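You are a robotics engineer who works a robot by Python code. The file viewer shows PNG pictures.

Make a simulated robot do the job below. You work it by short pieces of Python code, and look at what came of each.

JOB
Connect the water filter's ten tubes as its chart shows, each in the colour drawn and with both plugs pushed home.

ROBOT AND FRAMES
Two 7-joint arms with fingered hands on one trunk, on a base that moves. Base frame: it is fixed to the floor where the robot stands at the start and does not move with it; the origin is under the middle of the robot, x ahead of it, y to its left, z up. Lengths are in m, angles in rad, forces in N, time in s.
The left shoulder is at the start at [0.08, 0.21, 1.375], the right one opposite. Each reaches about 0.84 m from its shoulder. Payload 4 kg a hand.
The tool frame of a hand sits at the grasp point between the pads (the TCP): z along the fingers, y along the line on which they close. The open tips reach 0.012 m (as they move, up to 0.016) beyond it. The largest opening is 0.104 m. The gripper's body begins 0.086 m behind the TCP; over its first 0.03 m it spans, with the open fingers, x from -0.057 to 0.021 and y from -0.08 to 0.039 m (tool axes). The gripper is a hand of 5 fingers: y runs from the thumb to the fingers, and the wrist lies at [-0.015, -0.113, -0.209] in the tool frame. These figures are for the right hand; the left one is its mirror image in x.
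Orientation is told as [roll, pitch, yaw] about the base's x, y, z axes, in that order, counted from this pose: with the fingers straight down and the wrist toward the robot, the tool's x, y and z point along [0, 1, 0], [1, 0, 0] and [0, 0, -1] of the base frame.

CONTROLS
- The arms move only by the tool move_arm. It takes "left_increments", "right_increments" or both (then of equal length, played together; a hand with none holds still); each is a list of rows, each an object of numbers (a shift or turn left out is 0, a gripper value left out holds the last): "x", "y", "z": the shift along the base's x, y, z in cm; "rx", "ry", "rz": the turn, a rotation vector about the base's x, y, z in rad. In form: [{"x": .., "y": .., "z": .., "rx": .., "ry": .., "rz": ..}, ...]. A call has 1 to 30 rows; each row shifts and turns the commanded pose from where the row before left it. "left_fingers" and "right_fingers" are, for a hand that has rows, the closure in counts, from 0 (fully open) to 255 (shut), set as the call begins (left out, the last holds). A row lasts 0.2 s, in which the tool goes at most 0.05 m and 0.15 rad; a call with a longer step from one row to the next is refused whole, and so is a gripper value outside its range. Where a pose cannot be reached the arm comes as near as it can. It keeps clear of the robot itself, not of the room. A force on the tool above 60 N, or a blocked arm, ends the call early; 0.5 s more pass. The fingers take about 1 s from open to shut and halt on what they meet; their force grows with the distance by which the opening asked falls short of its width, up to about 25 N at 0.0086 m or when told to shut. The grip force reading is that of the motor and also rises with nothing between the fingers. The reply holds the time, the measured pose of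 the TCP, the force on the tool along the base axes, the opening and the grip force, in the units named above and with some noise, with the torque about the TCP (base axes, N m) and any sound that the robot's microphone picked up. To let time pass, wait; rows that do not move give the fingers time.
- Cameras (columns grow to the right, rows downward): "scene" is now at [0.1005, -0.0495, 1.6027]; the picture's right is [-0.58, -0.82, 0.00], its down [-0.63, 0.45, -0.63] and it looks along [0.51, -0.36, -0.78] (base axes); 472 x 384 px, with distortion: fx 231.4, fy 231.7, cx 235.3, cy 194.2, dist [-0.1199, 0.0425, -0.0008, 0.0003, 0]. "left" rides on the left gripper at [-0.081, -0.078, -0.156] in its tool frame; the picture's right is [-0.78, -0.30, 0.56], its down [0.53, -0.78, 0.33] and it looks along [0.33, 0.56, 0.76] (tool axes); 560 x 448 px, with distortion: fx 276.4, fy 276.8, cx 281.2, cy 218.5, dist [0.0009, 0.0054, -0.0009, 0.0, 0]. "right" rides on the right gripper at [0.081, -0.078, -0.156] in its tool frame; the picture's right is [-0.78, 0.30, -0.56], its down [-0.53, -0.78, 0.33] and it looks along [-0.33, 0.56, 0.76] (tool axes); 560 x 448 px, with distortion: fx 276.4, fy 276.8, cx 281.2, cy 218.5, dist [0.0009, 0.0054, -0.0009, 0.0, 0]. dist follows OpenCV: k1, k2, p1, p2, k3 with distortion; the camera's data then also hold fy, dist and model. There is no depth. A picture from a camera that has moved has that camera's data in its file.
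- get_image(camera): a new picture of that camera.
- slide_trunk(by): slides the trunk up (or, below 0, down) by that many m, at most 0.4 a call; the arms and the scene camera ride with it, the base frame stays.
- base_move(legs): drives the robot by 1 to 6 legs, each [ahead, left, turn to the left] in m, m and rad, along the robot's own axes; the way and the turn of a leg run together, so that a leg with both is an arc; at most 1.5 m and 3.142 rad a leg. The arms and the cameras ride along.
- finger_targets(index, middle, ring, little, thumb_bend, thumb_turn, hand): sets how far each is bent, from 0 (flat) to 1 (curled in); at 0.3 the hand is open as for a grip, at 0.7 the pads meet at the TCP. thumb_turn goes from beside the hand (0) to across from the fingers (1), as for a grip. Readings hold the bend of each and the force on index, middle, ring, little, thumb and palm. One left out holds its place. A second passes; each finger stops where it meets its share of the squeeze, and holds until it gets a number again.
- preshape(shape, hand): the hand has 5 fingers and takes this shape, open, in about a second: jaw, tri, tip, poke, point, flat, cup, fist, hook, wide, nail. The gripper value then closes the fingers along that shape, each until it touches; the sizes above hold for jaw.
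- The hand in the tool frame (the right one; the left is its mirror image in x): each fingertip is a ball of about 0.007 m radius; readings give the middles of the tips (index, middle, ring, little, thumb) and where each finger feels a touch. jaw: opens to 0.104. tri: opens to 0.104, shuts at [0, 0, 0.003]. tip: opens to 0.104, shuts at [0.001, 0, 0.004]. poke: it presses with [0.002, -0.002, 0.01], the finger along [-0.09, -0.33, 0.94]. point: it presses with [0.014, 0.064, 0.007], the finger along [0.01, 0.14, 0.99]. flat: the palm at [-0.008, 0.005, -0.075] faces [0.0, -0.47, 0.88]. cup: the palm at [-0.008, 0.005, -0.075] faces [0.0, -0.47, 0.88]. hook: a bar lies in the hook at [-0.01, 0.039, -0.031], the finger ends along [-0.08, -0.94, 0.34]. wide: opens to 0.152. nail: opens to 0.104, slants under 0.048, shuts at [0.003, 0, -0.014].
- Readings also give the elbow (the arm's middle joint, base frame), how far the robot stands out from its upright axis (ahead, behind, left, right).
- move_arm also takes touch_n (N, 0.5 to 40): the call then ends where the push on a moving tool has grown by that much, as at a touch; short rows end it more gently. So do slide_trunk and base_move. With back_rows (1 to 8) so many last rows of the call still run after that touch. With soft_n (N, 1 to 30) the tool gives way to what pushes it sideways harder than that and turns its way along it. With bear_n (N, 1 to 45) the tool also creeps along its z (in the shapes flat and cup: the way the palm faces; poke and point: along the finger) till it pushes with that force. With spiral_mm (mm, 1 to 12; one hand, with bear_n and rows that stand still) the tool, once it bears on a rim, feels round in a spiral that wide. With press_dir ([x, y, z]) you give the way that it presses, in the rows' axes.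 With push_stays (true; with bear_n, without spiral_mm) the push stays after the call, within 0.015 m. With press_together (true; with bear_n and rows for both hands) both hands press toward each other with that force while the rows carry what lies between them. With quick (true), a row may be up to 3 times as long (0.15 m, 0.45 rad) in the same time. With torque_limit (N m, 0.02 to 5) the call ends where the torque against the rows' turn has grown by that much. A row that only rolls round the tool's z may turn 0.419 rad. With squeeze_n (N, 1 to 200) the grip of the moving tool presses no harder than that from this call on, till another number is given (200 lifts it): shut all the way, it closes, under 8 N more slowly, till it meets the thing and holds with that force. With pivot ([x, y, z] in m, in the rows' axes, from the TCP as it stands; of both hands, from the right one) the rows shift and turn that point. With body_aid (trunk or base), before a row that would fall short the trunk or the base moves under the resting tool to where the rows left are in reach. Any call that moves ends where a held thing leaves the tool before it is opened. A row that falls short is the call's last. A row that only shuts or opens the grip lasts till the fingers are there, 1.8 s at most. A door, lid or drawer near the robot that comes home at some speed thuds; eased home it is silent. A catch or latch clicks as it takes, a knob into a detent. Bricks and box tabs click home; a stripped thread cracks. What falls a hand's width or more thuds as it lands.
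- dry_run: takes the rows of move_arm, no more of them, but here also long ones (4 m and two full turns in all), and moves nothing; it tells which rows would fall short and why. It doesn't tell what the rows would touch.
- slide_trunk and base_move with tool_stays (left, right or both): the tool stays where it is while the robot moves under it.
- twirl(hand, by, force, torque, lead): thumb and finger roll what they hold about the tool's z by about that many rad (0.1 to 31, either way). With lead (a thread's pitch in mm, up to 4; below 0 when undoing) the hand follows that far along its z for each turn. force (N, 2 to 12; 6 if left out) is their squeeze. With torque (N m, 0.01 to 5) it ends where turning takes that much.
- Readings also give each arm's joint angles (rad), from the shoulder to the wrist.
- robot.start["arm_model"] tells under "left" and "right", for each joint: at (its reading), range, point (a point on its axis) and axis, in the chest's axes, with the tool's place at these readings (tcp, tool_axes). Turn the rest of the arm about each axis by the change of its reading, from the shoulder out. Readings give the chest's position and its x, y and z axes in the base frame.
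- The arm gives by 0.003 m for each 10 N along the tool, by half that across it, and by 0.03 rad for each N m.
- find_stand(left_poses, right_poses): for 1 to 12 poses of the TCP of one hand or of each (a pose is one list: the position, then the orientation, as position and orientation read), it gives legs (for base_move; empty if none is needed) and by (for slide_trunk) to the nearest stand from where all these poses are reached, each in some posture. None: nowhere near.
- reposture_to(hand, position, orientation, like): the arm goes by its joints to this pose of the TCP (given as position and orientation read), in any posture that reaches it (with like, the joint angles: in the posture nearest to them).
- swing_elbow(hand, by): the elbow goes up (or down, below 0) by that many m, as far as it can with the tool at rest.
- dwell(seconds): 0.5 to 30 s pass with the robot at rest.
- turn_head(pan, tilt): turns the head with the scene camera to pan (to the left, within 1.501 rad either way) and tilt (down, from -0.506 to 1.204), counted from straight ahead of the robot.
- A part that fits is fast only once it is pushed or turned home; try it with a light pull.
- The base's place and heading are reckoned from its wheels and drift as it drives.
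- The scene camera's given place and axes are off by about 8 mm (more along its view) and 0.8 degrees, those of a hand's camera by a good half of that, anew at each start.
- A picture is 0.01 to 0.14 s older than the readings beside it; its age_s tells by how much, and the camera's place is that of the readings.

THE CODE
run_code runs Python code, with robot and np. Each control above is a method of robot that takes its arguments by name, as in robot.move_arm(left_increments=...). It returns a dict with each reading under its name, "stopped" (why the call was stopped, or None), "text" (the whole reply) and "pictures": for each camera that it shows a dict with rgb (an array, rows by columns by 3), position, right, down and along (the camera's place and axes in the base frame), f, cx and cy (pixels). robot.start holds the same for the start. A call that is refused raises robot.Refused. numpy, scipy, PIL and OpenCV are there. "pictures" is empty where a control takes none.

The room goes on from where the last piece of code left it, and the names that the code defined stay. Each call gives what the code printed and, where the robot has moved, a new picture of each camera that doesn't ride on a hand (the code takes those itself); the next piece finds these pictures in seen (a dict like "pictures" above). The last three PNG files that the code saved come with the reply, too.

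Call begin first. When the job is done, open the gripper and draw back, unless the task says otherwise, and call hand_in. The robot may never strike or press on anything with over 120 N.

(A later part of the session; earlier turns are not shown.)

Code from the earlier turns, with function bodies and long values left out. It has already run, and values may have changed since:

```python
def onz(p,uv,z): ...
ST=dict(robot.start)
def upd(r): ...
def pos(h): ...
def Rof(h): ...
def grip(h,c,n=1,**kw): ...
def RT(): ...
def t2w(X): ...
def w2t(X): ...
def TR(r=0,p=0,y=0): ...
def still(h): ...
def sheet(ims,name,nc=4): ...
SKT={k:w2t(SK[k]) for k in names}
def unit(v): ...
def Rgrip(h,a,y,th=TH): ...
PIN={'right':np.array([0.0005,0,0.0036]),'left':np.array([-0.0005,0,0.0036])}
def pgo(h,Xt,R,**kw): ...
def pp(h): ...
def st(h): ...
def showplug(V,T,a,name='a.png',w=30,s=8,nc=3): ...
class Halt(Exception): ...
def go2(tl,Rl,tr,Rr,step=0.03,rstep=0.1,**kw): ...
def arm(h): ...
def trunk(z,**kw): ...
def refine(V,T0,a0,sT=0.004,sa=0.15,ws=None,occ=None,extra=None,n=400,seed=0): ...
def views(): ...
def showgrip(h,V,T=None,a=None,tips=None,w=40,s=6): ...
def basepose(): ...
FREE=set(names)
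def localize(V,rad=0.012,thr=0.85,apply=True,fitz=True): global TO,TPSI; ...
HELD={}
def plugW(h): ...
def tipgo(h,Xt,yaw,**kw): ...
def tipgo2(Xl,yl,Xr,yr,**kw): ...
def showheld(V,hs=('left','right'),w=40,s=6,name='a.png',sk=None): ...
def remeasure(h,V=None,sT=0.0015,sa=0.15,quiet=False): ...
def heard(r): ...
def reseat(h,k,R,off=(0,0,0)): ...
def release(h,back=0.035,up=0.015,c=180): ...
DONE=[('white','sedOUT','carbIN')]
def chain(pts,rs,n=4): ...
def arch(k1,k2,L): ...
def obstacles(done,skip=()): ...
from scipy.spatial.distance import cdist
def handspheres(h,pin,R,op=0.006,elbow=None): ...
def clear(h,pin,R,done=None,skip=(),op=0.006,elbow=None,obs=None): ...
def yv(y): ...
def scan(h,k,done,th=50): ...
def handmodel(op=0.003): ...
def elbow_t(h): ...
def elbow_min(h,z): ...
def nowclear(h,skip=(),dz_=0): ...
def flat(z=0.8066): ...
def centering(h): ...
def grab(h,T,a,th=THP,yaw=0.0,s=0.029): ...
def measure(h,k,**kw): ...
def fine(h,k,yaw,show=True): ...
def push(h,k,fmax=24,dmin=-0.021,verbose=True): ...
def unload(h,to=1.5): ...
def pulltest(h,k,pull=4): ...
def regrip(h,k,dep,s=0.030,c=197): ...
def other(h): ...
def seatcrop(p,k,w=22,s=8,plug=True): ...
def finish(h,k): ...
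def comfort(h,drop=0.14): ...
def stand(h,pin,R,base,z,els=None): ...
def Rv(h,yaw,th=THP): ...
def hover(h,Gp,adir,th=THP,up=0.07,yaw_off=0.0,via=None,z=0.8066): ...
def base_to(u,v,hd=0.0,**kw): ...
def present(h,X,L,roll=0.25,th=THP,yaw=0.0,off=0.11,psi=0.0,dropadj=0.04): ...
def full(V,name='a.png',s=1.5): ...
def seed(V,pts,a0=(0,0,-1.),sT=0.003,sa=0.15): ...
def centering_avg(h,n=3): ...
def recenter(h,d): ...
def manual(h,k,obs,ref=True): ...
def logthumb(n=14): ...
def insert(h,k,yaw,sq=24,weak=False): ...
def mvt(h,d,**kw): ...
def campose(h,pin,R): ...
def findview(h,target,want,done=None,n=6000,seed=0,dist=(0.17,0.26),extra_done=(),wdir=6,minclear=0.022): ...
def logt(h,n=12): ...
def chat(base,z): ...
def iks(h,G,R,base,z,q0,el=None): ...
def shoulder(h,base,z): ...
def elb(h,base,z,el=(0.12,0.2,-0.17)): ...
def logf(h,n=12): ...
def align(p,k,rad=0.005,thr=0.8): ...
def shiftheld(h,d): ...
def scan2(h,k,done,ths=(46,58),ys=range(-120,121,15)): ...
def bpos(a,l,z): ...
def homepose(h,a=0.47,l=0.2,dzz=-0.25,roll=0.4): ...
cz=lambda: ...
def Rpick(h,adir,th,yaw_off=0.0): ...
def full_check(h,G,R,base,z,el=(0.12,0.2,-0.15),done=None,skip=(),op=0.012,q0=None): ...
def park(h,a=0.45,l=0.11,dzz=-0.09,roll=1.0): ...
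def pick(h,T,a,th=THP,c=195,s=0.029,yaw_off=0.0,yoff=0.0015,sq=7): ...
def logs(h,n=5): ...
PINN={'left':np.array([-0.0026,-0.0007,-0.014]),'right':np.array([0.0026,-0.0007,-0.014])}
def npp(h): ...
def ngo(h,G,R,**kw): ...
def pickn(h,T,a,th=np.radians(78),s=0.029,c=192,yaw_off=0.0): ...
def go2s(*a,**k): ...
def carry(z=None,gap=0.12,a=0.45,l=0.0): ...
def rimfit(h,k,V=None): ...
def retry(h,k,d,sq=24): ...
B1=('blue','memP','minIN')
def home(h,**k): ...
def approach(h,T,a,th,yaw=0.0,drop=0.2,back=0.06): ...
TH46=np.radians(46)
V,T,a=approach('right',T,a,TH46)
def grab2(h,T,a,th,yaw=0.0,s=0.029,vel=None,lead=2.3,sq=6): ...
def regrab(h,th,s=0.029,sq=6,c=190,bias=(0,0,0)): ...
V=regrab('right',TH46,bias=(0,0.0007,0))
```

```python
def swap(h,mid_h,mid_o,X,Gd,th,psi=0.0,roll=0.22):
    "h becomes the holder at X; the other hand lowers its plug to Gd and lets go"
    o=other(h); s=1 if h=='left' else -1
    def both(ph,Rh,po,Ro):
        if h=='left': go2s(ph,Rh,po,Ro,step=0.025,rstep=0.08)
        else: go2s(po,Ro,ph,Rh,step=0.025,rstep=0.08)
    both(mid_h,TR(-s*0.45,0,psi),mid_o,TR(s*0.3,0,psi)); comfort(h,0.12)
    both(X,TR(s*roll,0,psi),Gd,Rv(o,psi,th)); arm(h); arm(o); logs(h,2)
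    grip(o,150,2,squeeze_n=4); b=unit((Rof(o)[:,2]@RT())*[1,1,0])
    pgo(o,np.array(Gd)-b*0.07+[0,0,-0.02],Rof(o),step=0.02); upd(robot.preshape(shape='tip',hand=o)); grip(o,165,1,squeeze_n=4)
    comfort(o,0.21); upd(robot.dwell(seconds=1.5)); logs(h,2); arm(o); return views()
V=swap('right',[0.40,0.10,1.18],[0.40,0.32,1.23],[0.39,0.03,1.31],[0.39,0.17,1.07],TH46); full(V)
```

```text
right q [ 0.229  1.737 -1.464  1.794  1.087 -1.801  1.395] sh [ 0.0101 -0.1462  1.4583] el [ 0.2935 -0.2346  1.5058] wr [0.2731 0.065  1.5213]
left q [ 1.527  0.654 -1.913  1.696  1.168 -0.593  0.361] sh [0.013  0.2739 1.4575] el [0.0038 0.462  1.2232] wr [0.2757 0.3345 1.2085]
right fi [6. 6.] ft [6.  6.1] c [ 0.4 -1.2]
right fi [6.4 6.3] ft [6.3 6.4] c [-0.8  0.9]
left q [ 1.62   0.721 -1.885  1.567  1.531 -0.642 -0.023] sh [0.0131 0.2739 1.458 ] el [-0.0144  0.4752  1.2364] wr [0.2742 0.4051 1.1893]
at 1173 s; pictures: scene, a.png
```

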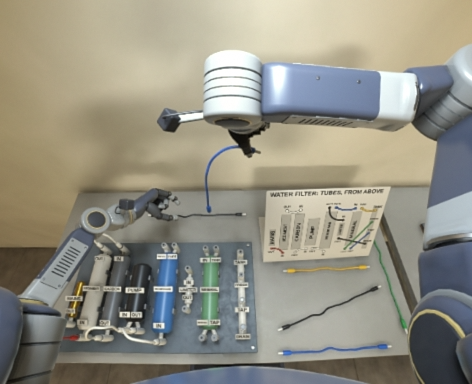

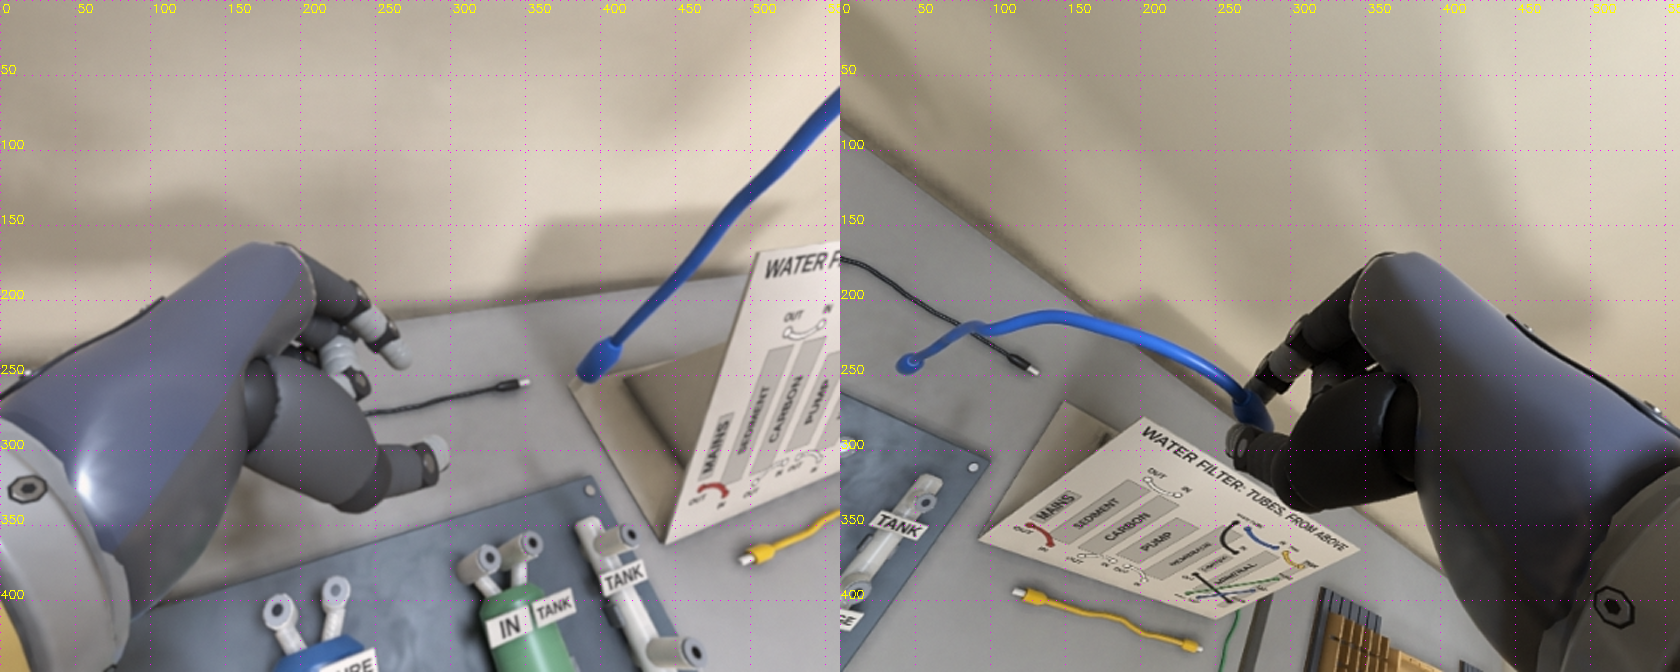

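```python
V=views(); T,a=seed(V,{0:(400,240),1:(46,243),2:(208,209)},sT=0.004)
V=grab2('left',T,a,TH46); arm('left'); logs('right',2)
```

```text
[0.386  0.1397 1.0617] [0.0009 0.0003 0.0011]
refine [0.3876 0.14   1.0336] [ 0.0072  0.0041 -1.    ] [np.float64(0.48), np.float64(0.55), np.float64(0.51)]
refine [0.3879 0.1404 1.0331] [ 0.0267 -0.0015 -0.9996] [np.float64(0.47), np.float64(0.56), np.float64(0.48)]
adj [-0.0001  0.0004  0.0001] seen drift [ 0.1  0.1 -0.1]
closed after 2.1 s
left fi [5.5 5.5 5.6 5.5 5.5] ft [5.5 5.6 5.5 5.5 5.4] c [-0.4  0. ]
left q [ 1.504  0.59  -1.946  1.691  1.04  -0.557  0.436] sh [0.0137 0.2745 1.4574] el [0.0079 0.4479 1.2119] wr [0.2731 0.3069 1.1981]
right fi [6.6 6.5] ft [6.5 6.5] c [0.2 0.4]
at 1182 s; pictures: scene, a.png
```

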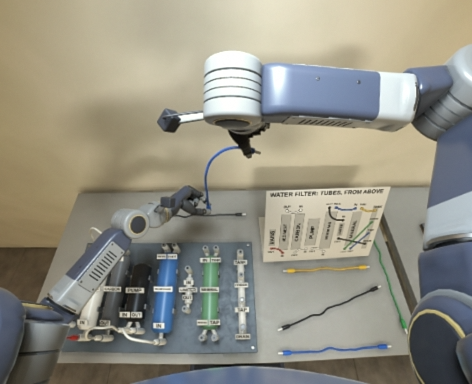

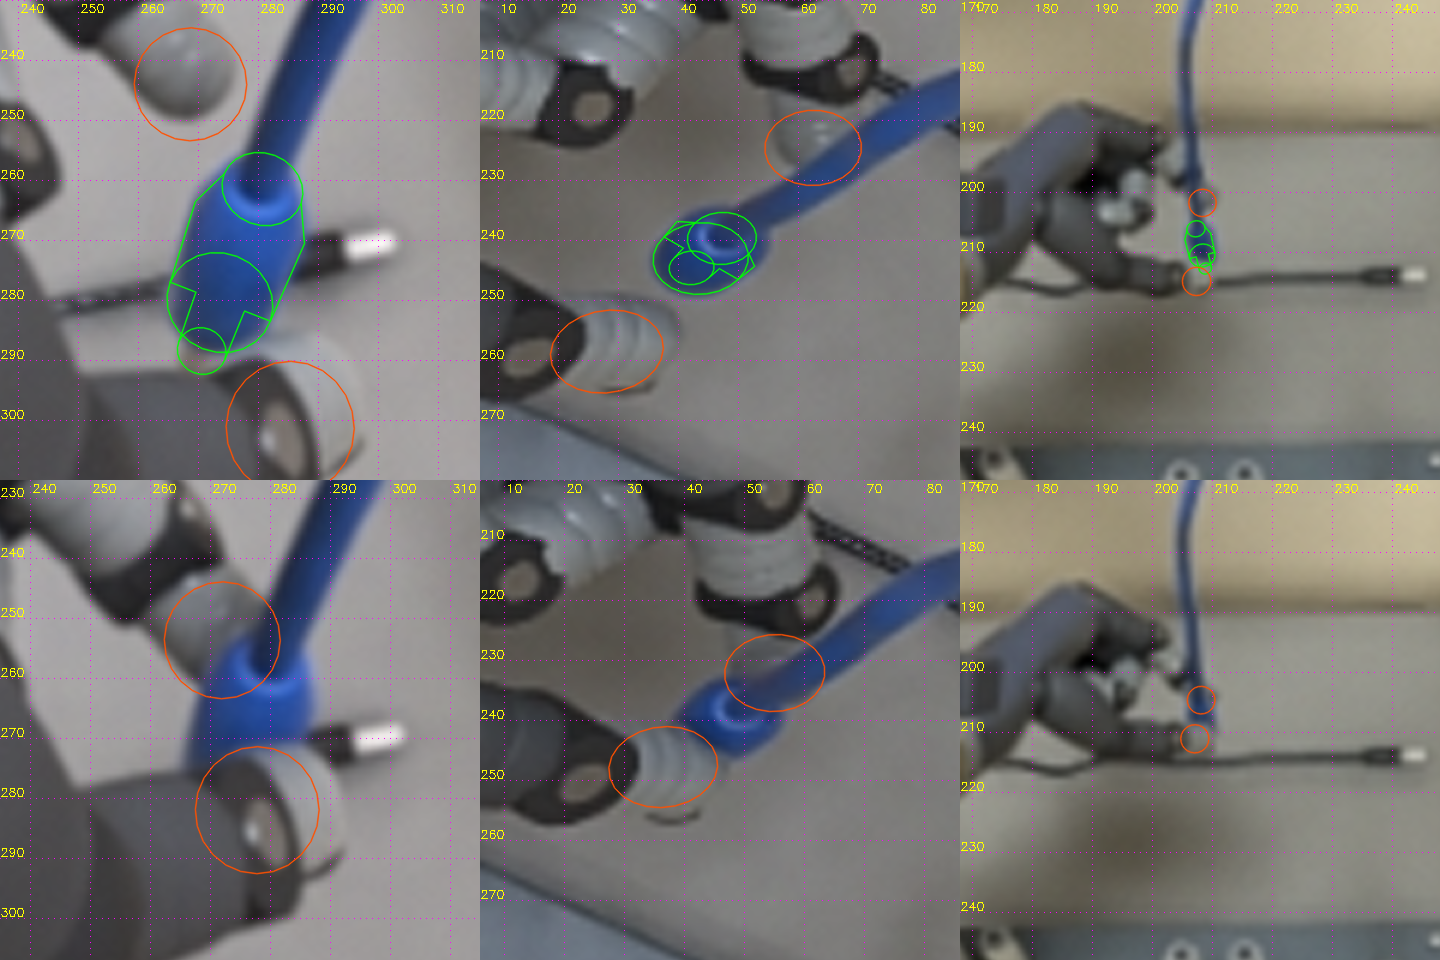

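```python
carry(1.14,gap=0.115); comfort('left',0.17); comfort('right',0.17); logs('left',2); logs('right',2)
V=views(); remeasure('left',V); remeasure('right',V); showheld(V[:2],w=32,s=6)
for base,z in [((-0.16,0.22,0),1.32),((-0.18,0.22,0),1.30)]:
    full_check('left',SKT['memP']+[0,0,0.014],Rv('left',np.radians(10),TH46),base,z,skip=['memP'],el=(0.1,0.2,-0.15))
    full_check('right',SKT['minIN']+[0,0,0.014],Rv('right',np.radians(-15),TH46),base,z,skip=['minIN'],el=(0.1,0.2,-0.18))
```

```text
left fi [5.3 5.4] ft [5.3 5.4] c [ 0.2 -0.4]
right fi [6.6 6.7] ft [6.6 6.7] c [0.1 0.9]
refine [0.3859 0.1197 1.1387] [-0.0531 -0.0387 -0.9978] [np.float64(0.48), np.float64(0.49)]
left tip [ 0.0197 -0.0008  0.0253] axis [ 0.6864 -0.0309  0.7266] theta 43.4 s_grip 0.03 off [-0.0002 -0.0007  0.0001]
refine [0.3828 0.002  1.1413] [-0.0492 -0.0796 -0.9956] [np.float64(0.46), np.float64(0.4)]
right tip [-0.0206  0.0002  0.021 ] axis [-0.7667  0.0129  0.6418] theta 50.1 s_grip 0.0276 off [-0.0002 -0.0016 -0.0002]
left [-0.16  0.22  0.  ] 1.32 [ 1.01  0.93 -2.1   1.54 -0.09 -0.29  2.14] e0.000 m0.47 el [0.04 0.65 1.15] wr [0.2  0.42 1.03] (0.015, 'curl', 'memW')
right [-0.16  0.22  0.  ] 1.32 [ 1.02  0.85 -2.11  1.6  -0.22 -0.45  2.24] e0.000 m0.45 el [ 0.02 -0.2   1.13] wr [0.18 0.04 1.03] (0.016, 'curl', 'minTANK')
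left [-0.18  0.22  0.  ] 1.3 [ 0.99  0.93 -2.    1.53  0.21 -0.31  1.84] e0.000 m0.57 el [0.02 0.64 1.13] wr [0.2  0.42 1.03] (0.015, 'curl', 'memW')
right [-0.18  0.22  0.  ] 1.3 [ 1.    0.85 -2.01  1.6  -0.02 -0.45  2.03] e0.000 m0.56 el [ 0.01 -0.2   1.11] wr [0.18 0.04 1.03] (0.016, 'curl', 'minTANK')
at 1189 s; pictures: scene, a.png
```

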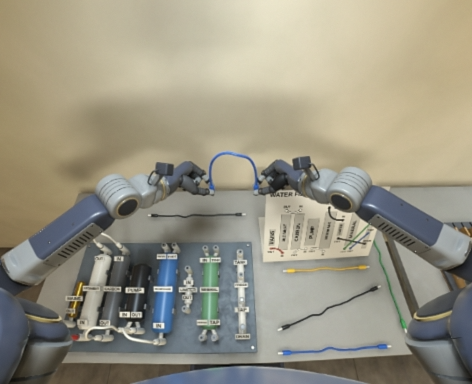

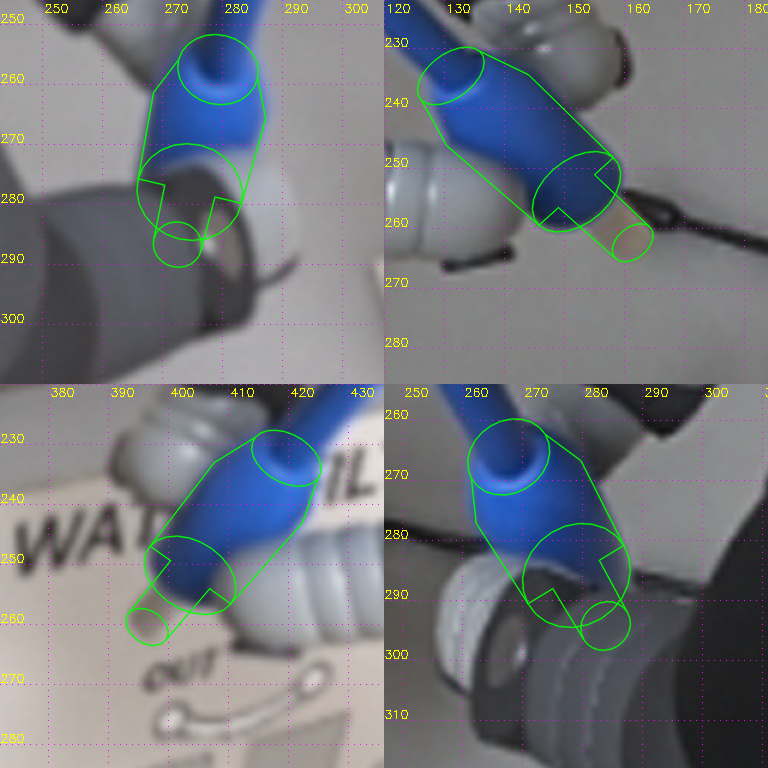

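```python
base_to(-0.18,0.22,0.0); still('left'); V=views(); localize(V,rad=0.015)
yl,yr=np.radians(10),np.radians(-15)
tipgo2(SKT['memP']+[0,0,0.185],yl,SKT['minIN']+[0,0,0.185],yr,step=0.025,rstep=0.06)
comfort('left',0.17); comfort('right',0.19); print(nowclear('left',dz_=-0.16),nowclear('right',dz_=-0.16))
trunk(cz()-0.15); still('left'); V=views(); localize(V,rad=0.006)
tipgo2(SKT['memP']+[0,0,0.02],yl,SKT['minIN']+[0,0,0.03],yr,step=0.01,rstep=0.05); arm('left'); arm('right'); logs('left',2); logs('right',2)
k='memP'; V=measure('left',k,sT=0.0015,sa=0.08)
```

```text
base [-0.182  0.222 -0.002]
loc n 9 d [-0.0017  0.0031 -0.001   0.0038] med 0.41 max 1.83 TOz -0.0016
(0.047, 'thumb', 'memP') (0.047, 'curl', 'minTANK')
loc n 5 d [-0.0007 -0.0002  0.0013 -0.0033] med 0.28 max 0.74 TOz -0.0004
left q [ 1.016  0.904 -1.922  1.639  0.297 -0.45   1.653] sh [-0.1015  0.431   1.3089] el [0.0091 0.6445 1.1285] wr [0.1966 0.416  1.073 ]
right q [ 1.08   0.829 -1.962  1.686  0.12  -0.447  1.88 ] sh [-0.1019  0.011   1.3093] el [-0.0118 -0.1975  1.1124] wr [0.1746 0.0337 1.0657]
left fi [5.3 5.4] ft [5.2 5.3] c [-0.1  0.2]
right fi [6.7 6.6] ft [6.6 6.7] c [0.9 0.4]
 align left ['minIN', 'limIN'] [-1.2 -0.8 -0.2]
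 align right ['limIN', 'memP'] [-0.2 -0.6  0.1]
refine [0.3417 0.279  0.9021] [-0.0111 -0.0051 -0.9999] [np.float64(0.5), np.float64(0.45)]
left tip [ 0.0187 -0.0008  0.0278] axis [ 0.6795 -0.0408  0.7325] theta 42.9 s_grip 0.0311 off [ 0.0013 -0.0011 -0.0013]
offset [-0.7 -3.6 19.4]
at 1201 s; pictures: scene, a.png
```

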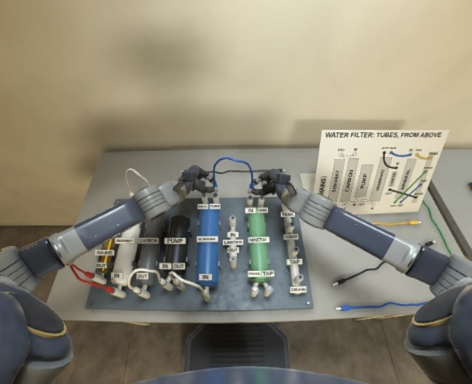

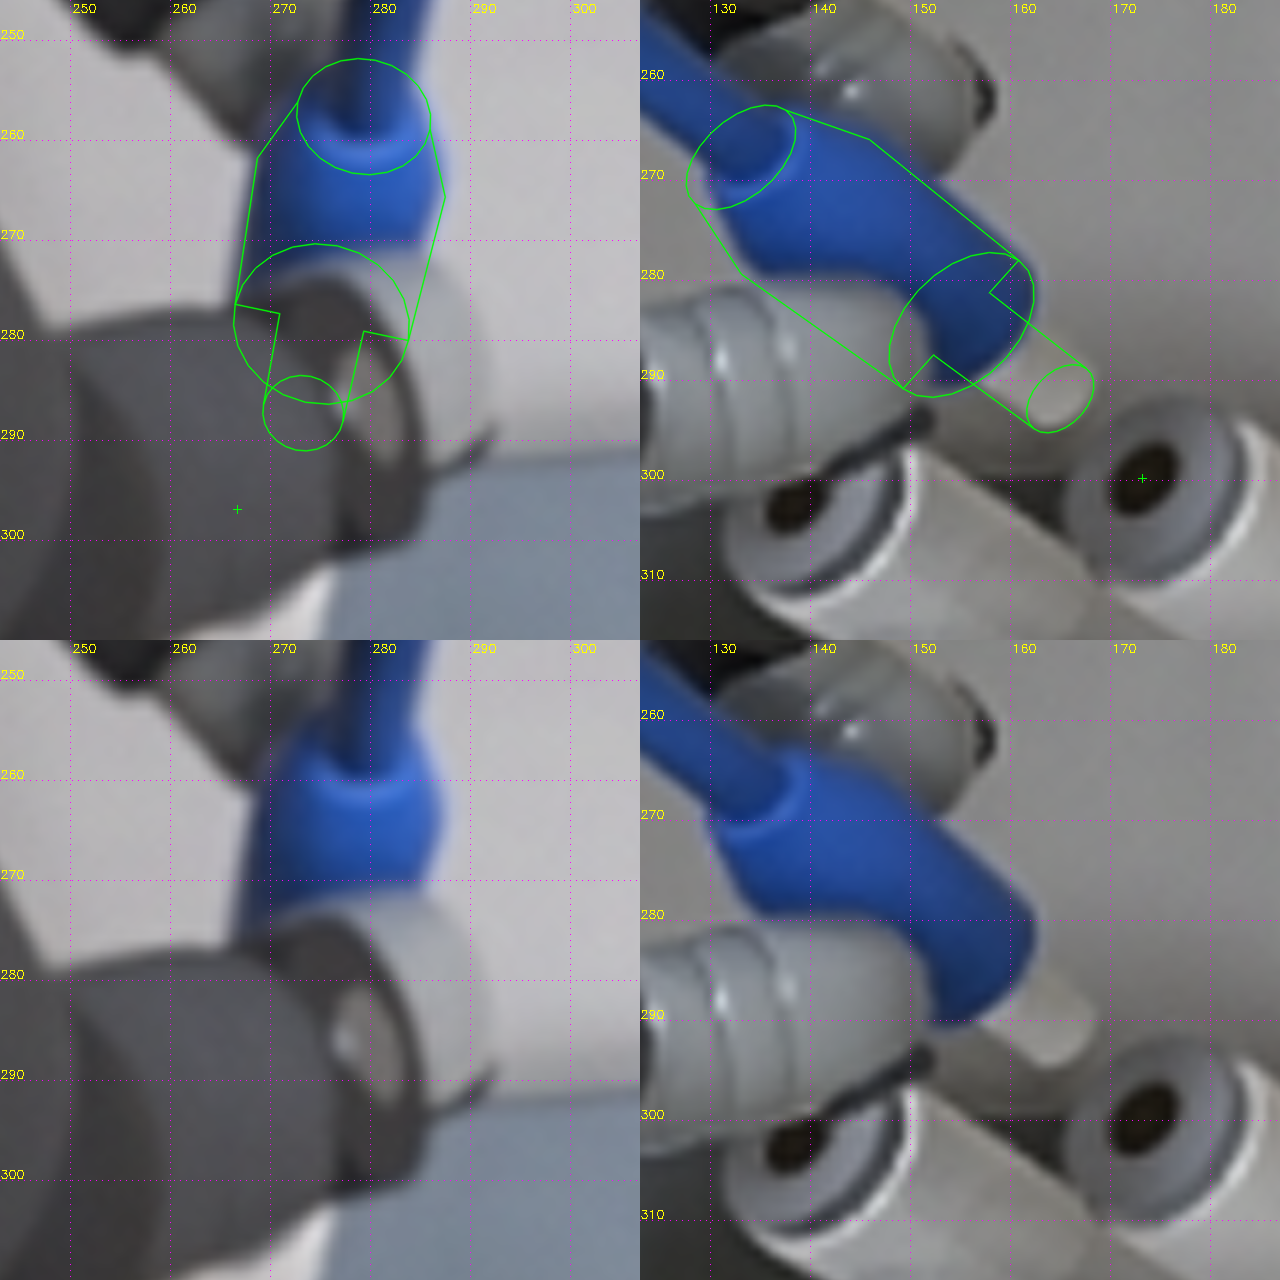

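```python
def insert2(h,k,yaw,tries=3):
    res=insert(h,k,yaw)
    for i in range(tries):
        if res!='rim': break
        d=rimfit(h,k)
        if np.linalg.norm(d[:2])>0.005: break
        res=retry(h,k,d)
    print('RESULT',k,res); st(h)
    V=views(); sheet([seatcrop(p,k) for p in V[:2]]+[seatcrop(p,k,plug=False) for p in V[:2]],'a.png',4); return res
res=insert2('left',k,yl); logs('right',2)
```

```text
align left ['minIN', 'limIN'] [-0.8 -0.9  0.1]
 align right ['limIN', 'memP'] [-0.1 -0.6 -0. ]
refine [0.3427 0.2837 0.8895] [ 0.002   0.0186 -0.9998] [np.float64(0.51), np.float64(0.49)]
left tip [ 0.0203 -0.0012  0.0269] axis [ 0.6963 -0.0368  0.7168] theta 44.2 s_grip 0.0315 off [ 0.0006 -0.0006 -0.0006]
offset [0.3 1.1 6.8]
pre [0.9 1.  3.6]
push memP deep 1.8/-1 -0.8/1 -0.5/1 -2.1/-0 -3.7/1 -5.2/3 -5.9/4 -8.5/3 | lat [-0.9  1.3] [ 0.6 -0.1]
push memP snap -9.9/4 -11.2/6 -12.1/6 -12.4/10 -12.4/12 -13.1/12 -16.8/9 heard: snap | lat [-0.5  0.4] [-1.4  0.6]
pull memP F -3.6 moved mm -0.5 depth -15.9 
push memP force -16.1/-1 -16.4/3 -16.6/7 -17.0/9 -17.7/11 -18.0/14 | lat [0.8 0.4] [-0.5  1.5]
RESULT memP snap
left pp [0.3418 0.2832 0.8979] F [0.8, -1.2, 0.4] gap 0.0072 gf 24.0 ff [23.2, 0.1, 0.0, 0.1, 23.1, 0.0] tips [-0.0015, 0.0099, 0.0036] [-0.001, -0.0112, 0.0019] [('left_touch', [[-0.0005, 0.006, 0.0023], None, None, None, [-0.0012, -0.0063, 0.003]])]
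right fi [6.4 6.4] ft [6.4 6.4] c [0.7 0.7]
at 1218 s; pictures: scene, a.png
```

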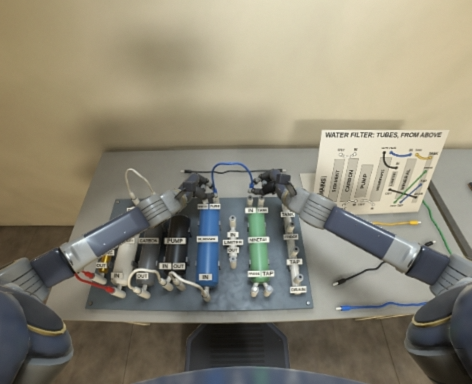

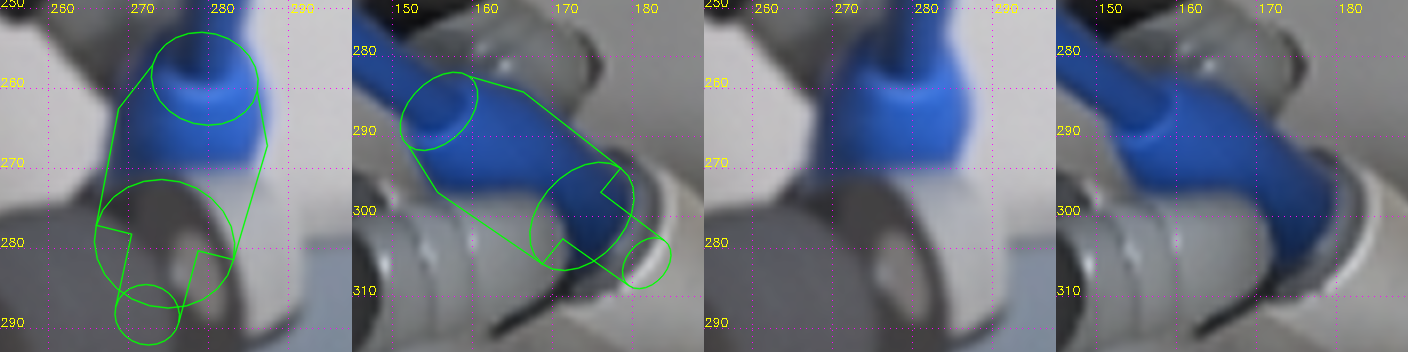

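```python
release('left',back=0.025,up=0.015); FREE.discard(k); k='minIN'
tipgo('right',SKT[k]+[0,0,0.018],yr,step=0.008,rstep=0.05)
V=measure('right',k,sT=0.0015,sa=0.08)
```

```text
align left ['minIN', 'limIN', 'memW'] [-1.3 -0.9 -0. ]
 align right ['limIN', 'memW'] [ 0.5 -1.2 -0.2]
refine [0.327  0.1684 0.9021] [-0.0607  0.0332 -0.9976] [np.float64(0.47), np.float64(0.49)]
right tip [-0.0211 -0.002   0.0197] axis [-0.7567 -0.0533  0.6516] theta 49.3 s_grip 0.027 off [ 0.0016 -0.0009  0.0018]
offset [-3.2 -0.3 19.4]
at 1222 s; pictures: scene, a.png
```

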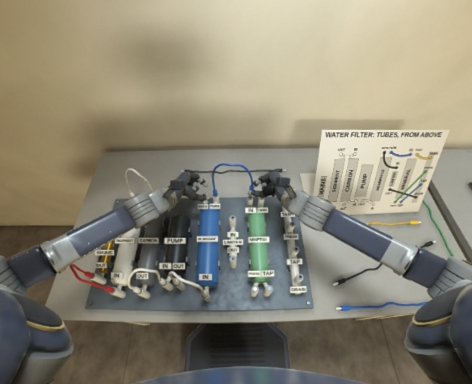

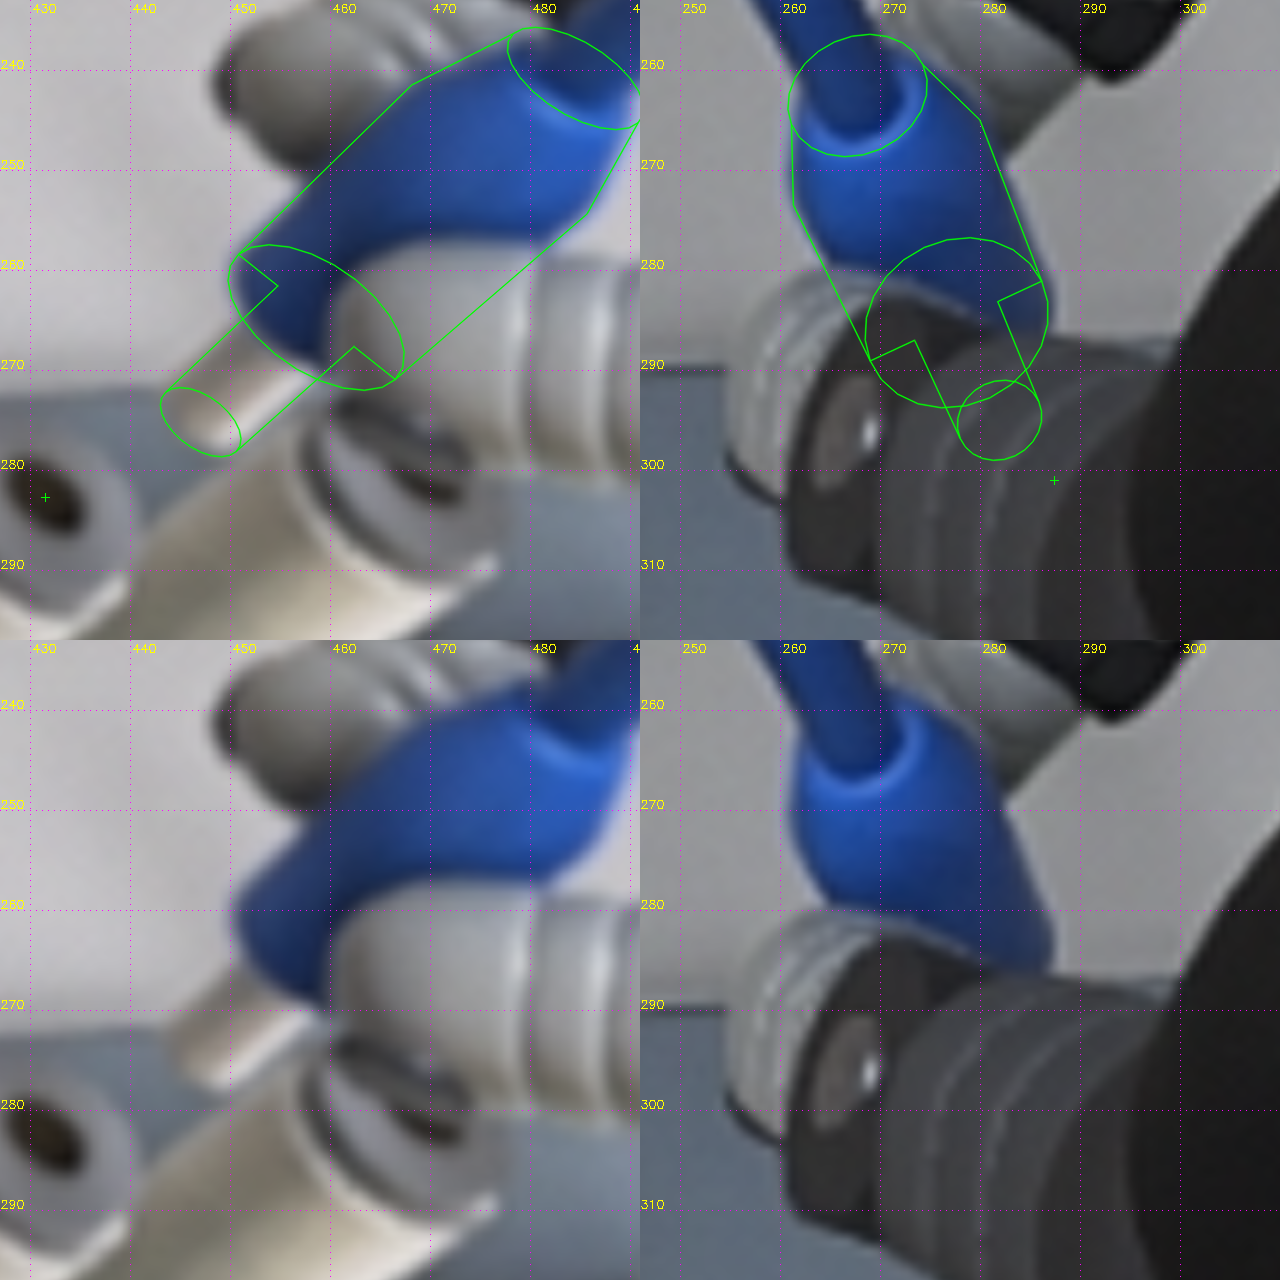

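```python
res=insert2('right',k,yr)
```

```text
align left ['minIN', 'limIN', 'memW'] [-1.4 -1.1 -0.1]
 align right ['limIN', 'memW'] [-0.6 -0.  -0.3]
refine [0.3309 0.1686 0.8902] [-0.0003  0.0047 -1.    ] [np.float64(0.47), np.float64(0.48)]
right tip [-0.0207 -0.0022  0.0202] axis [-0.7525 -0.0545  0.6563] theta 48.9 s_grip 0.0271 off [ 0.0013 -0.0007  0.0014]
offset [ 0.7 -0.1  7.5]
pre [-1.4  0.8  3.1]
push minIN deep 2.4/1 -0.1/0 0.0/1 -1.1/-0 -3.6/1 -4.3/3 -5.7/4 -7.2/4 | lat [0.9 1.7] [-0.4  0.7]
push minIN snap -9.5/5 -10.8/6 -11.2/7 -10.6/9 -13.1/10 -13.3/13 -16.4/11 heard: snap | lat [-0.5  1.7] [0.8 0.5]
pull minIN F -5.4 moved mm 0.5 depth -14.3 
push minIN force -14.6/-1 -14.8/3 -15.1/4 -16.7/8 -17.2/11 -16.5/12 -17.0/16 | lat [-2.   0.8] [-0.2  0.9]
RESULT minIN snap
right pp [0.3302 0.1714 0.8933] F [1.5, 2.0, 1.0] gap 0.0039 gf 24.5 ff [23.5, 0.1, 0.1, 0.0, 24.1, 0.0] tips [0.0008, 0.0091, 0.0044] [-0.0004, -0.0106, 0.0032] [('right_touch', [[0.001, 0.0062, 0.0032], None, None, None, [-0.0001, -0.0074, 0.0036]])]
at 1239 s; pictures: scene, a.png
```

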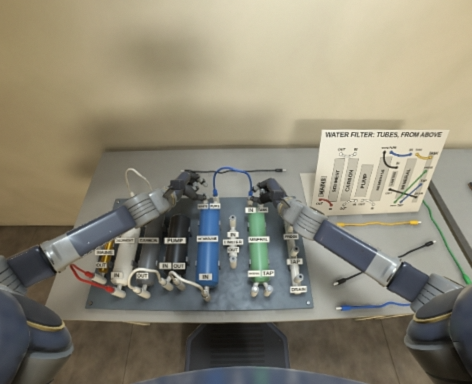

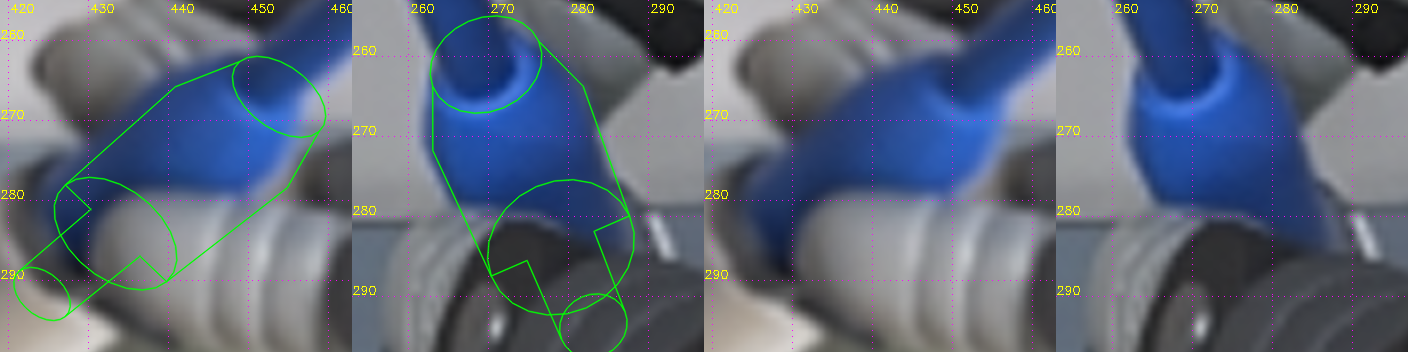

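```python
release('right',back=0.035,up=0.02); FREE.discard(k); DONE.append(B1)
go2(pp('left')+[0,0.03,0.04],Rof('left'),pp('right')+[0,-0.02,0.04],Rof('right'),step=0.02)
still('left'); V=views(); full(V)
trunk(1.455); print(pp('left'),pp('right'))
for th in (72,80,88):
    R=Rpick('left',[0,1,0],np.radians(th)); G=w2t(t2w([0.50,0.403,0.8075])-R@PINN['left']+R@PIN['left']); print(th)
    full_check('left',G,R,(-0.06,0.05,0),1.28); X,r_,tg=handspheres('left',G,R,0.012); O,ot=obstacles(DONE); D_=cdist(X,O[:,:3])-r_[:,None]-O[None,:,3]; i,j=np.unravel_index(D_.argmin(),D_.shape); print(D_.min(),tg[i],ot[j])
```

```text
[0.3377 0.3385 1.098 ] [0.3203 0.1178 1.1001]
72
left [-0.06  0.05  0.  ] 1.28 [ 0.99  0.99 -1.87  1.19  0.33 -0.73  0.77] e0.000 m0.70 el [0.14 0.48 1.12] wr [0.39 0.36 1.  ] (0.019, 'curl', 'table')
0.03895223319996902 wrist arch memP
80
left [-0.06  0.05  0.  ] 1.28 [ 1.03  1.   -1.85  1.17  0.53 -0.62  0.65] e0.000 m0.71 el [0.13 0.49 1.12] wr [0.39 0.39 1.  ] (0.018, 'curl', 'table')
0.04460550435350981 cam arch memP
88
left [-0.06  0.05  0.  ] 1.28 [ 1.07  1.01 -1.83  1.12  0.8  -0.52  0.46] e0.000 m0.73 el [0.12 0.49 1.12] wr [0.39 0.41 1.  ] (0.017, 'curl', 'table')
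0.03455209088538828 wrist arch sedOUT
at 1246 s; pictures: scene, a.png
```

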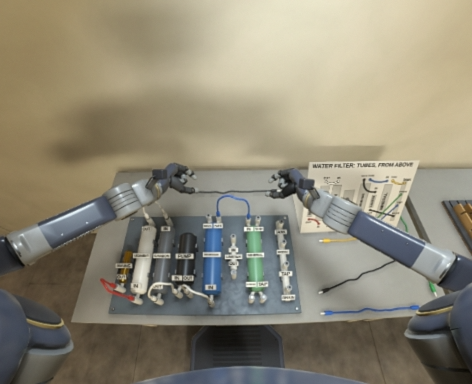

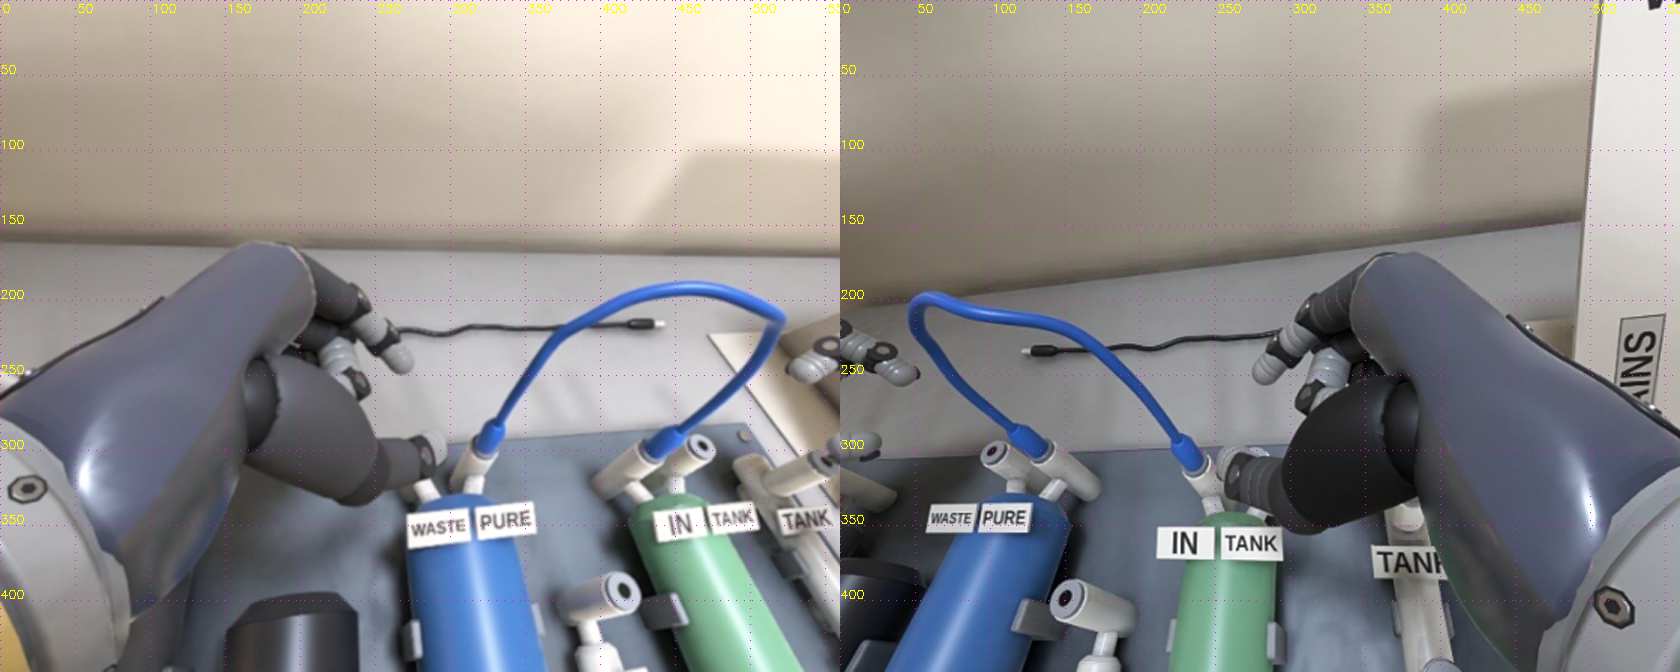

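```python
park('right'); pgo('left',bpos(0.47,0.2,1.2),TR(-0.3,0,0),step=0.03); comfort('left',0.08); comfort('right',0.16)
base_to(-0.055,0.06,0.0)
upd(robot.preshape(shape='nail',hand='left')); grip('left',197,1,squeeze_n=5)
V=views(); localize(V,rad=0.015); print(basepose(),pp('left'),pp('right'))
X=w2t(onz(V[0],(0,0),0.8066))
THR=np.radians(78); pgo('left',[0.49,0.39,1.17],Rpick('left',[0,1,0],THR),step=0.03); comfort('left',0.1); print(nowclear('left',dz_=-0.17))
trunk(1.29); arm('left')
V,T,a=hover('left',[0.502,0.403],[0.0,1,0],th=THR,up=0.055)
full(V,'b.png')
```

```text
base [-0.053  0.052  0.001]
loc n 6 d [ 0.0004 -0.0022 -0.0018  0.0018] med 0.57 max 1.13 TOz -0.0022
(np.float64(-0.0542767360753007), np.float64(0.05491412737094352), np.float64(-0.00040358043886160044)) [0.4138 0.2592 1.2018] [ 0.393  -0.051   1.3673]
(0.105, 'cam', 'arch memP')
left q [ 1.117  1.232 -1.534  1.677  0.73  -1.18   0.555] sh [0.0205 0.2682 1.2945] el [0.1261 0.531  1.1938] wr [0.3726 0.3611 1.2213]
clear (0.037, 'curl', 'table')
left q [ 1.086  0.99  -1.698  1.37   0.487 -0.86   0.559] sh [0.0212 0.269  1.2919] el [0.1208 0.5013 1.1291] wr [0.3885 0.3753 1.0754]
now (0.037, 'curl', 'table')
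refine [0.5037 0.4334 0.8066] [0.0632 0.998  0.0006] [np.float64(0.57)]
at 1266 s; pictures: scene, a.png, b.png
```

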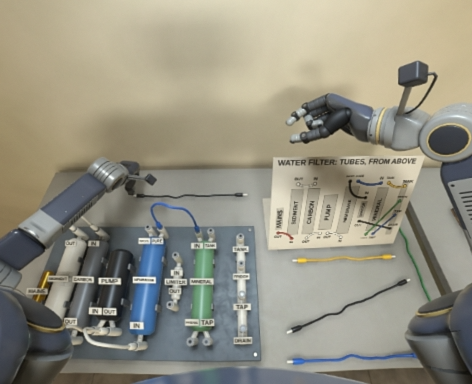

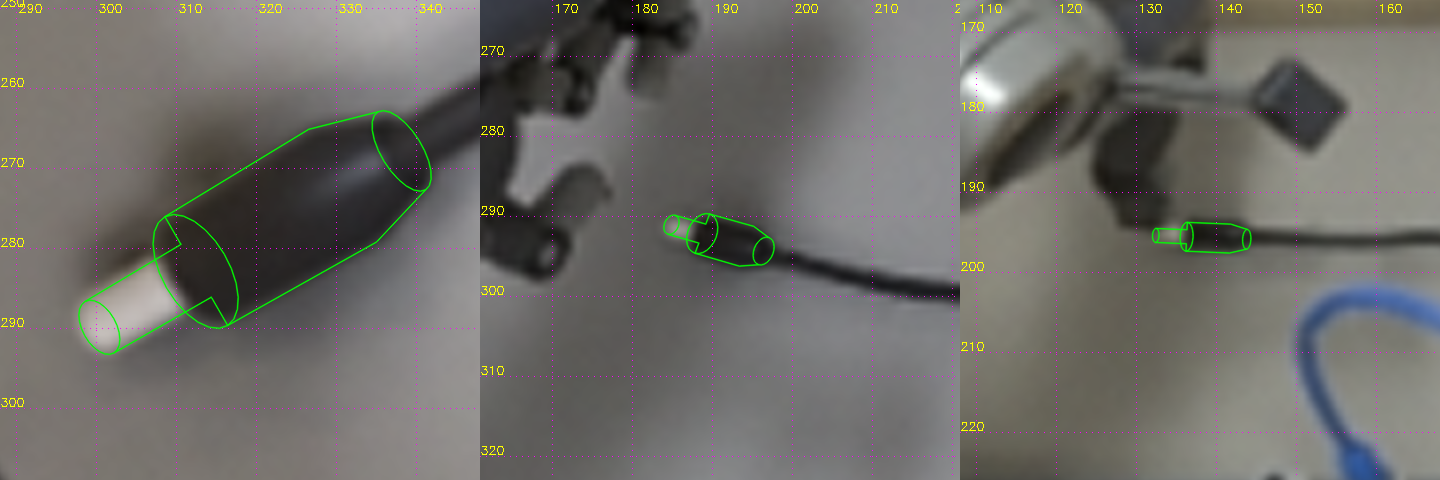

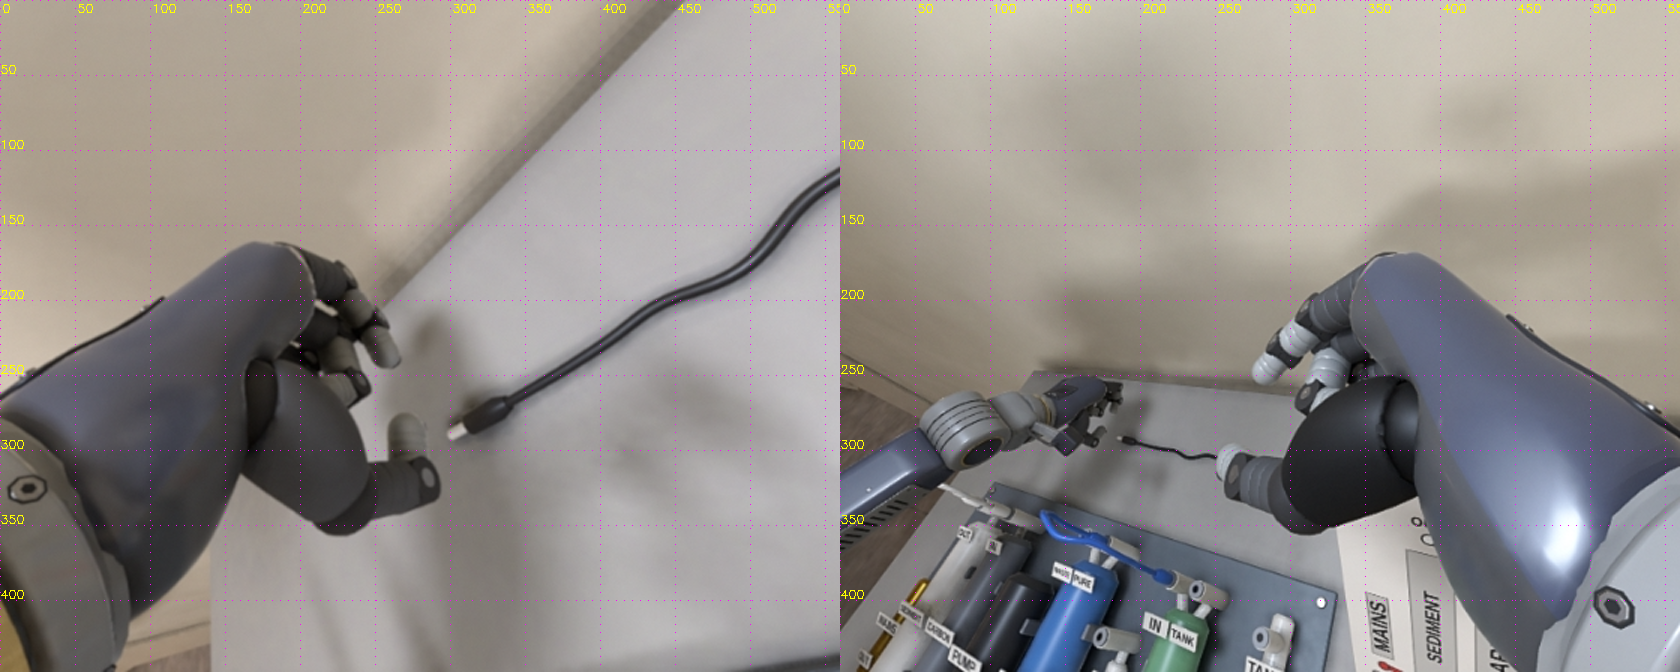

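```python
h='left'; comfort(h,0.12); pickn(h,T,a,th=THR,s=0.028,c=197); logs(h,4); arm(h)
```

```text
clear (0.019, 'curl', 'table')
STOPPED stopped in row 11 (left hand): the force on the tool changed by as much as was asked; the commanded pose now lies on the row's line, as far along as the tool got
touch z 0.8089059996645198
left pp [0.5033 0.4097 0.7918] F [-0.2, 1.0, 2.4] gap 0.0085 gf 5.2 ff [6.1, 0.0, 0.0, 0.0, 3.8, 0.0] tips [-0.0033, 0.0098, -0.0134] [-0.0037, -0.0139, -0.0152] [('left_touch', [[-0.0038, 0.0061, -0.0108], None, None, None, [-0.0036, -0.0081, -0.015]])]
left pp [0.5024 0.4106 0.8073] F [-0.1, 0.0, -0.2] gap 0.0084 gf 3.0 ff [3.0, 0.0, 0.0, 0.0, 2.9, 0.0] tips [-0.0033, 0.0098, -0.0134] [-0.0036, -0.0131, -0.0151] [('left_touch', [[-0.0027, 0.0058, -0.0143], None, None, None, [-0.0031, -0.0075, -0.0142]])]
left fi [2.9 2.8 2.8 2.8] ft [2.9 2.8 2.9 2.9] c [ 0.9 -0.3]
left q [ 1.037  1.031 -1.904  1.208  0.501 -0.611  0.661] sh [0.0213 0.2697 1.293 ] el [0.1373 0.5037 1.1441] wr [0.3851 0.3889 1.0182]
at 1276 s; pictures: scene
```

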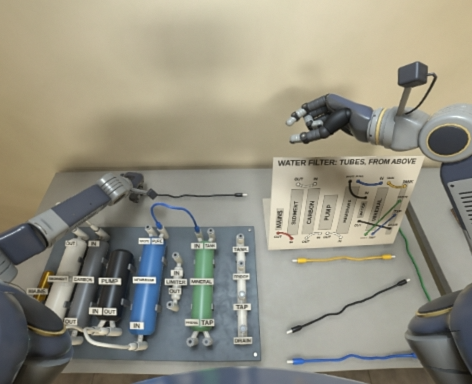

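```python
grip(h,255,1,squeeze_n=12); logs(h,4)
if ST['left_finger forces'][0]<2: raise Halt('lost')
R=Rof(h)
ngo(h,[0.50,0.39,0.90],R,step=0.025); ngo(h,[0.50,0.36,0.98],R,step=0.025)
trunk(1.455); logs(h,2)
ngo(h,[0.48,0.27,1.26],TR(0.0,-0.25,0),step=0.02,rstep=0.05); arm(h)
pgo('right',bpos(0.40,-0.25,1.33),Rof('right'),step=0.03)
ngo(h,[0.47,0.17,1.35],TR(-0.2,-0.3,0),step=0.015,rstep=0.05); logs(h,3); arm(h); upd(robot.dwell(seconds=1.0))
V=views(); full(V)
```

```text
left fi [5.  5.1 5.  5.1] ft [4.9 5.  5.  5. ] c [ 0.9 -0.6]
left fi [4.9 4.9] ft [4.7 4.9] c [-0.2 -1. ]
left q [ 1.058  1.326 -1.545  1.957  0.632 -1.129  1.004] sh [0.0213 0.2704 1.4572] el [0.1462 0.5337 1.3837] wr [0.3204 0.2917 1.4224]
left fi [4.8 4.8 4.8] ft [4.9 4.9 4.9] c [ 0.3 -0.9]
left q [ 0.813  1.405 -1.314  2.007  0.737 -1.295  1.199] sh [0.0213 0.2686 1.4609] el [0.2097 0.4964 1.4062] wr [0.3047 0.2256 1.4962]
at 1293 s; pictures: scene, a.png
```

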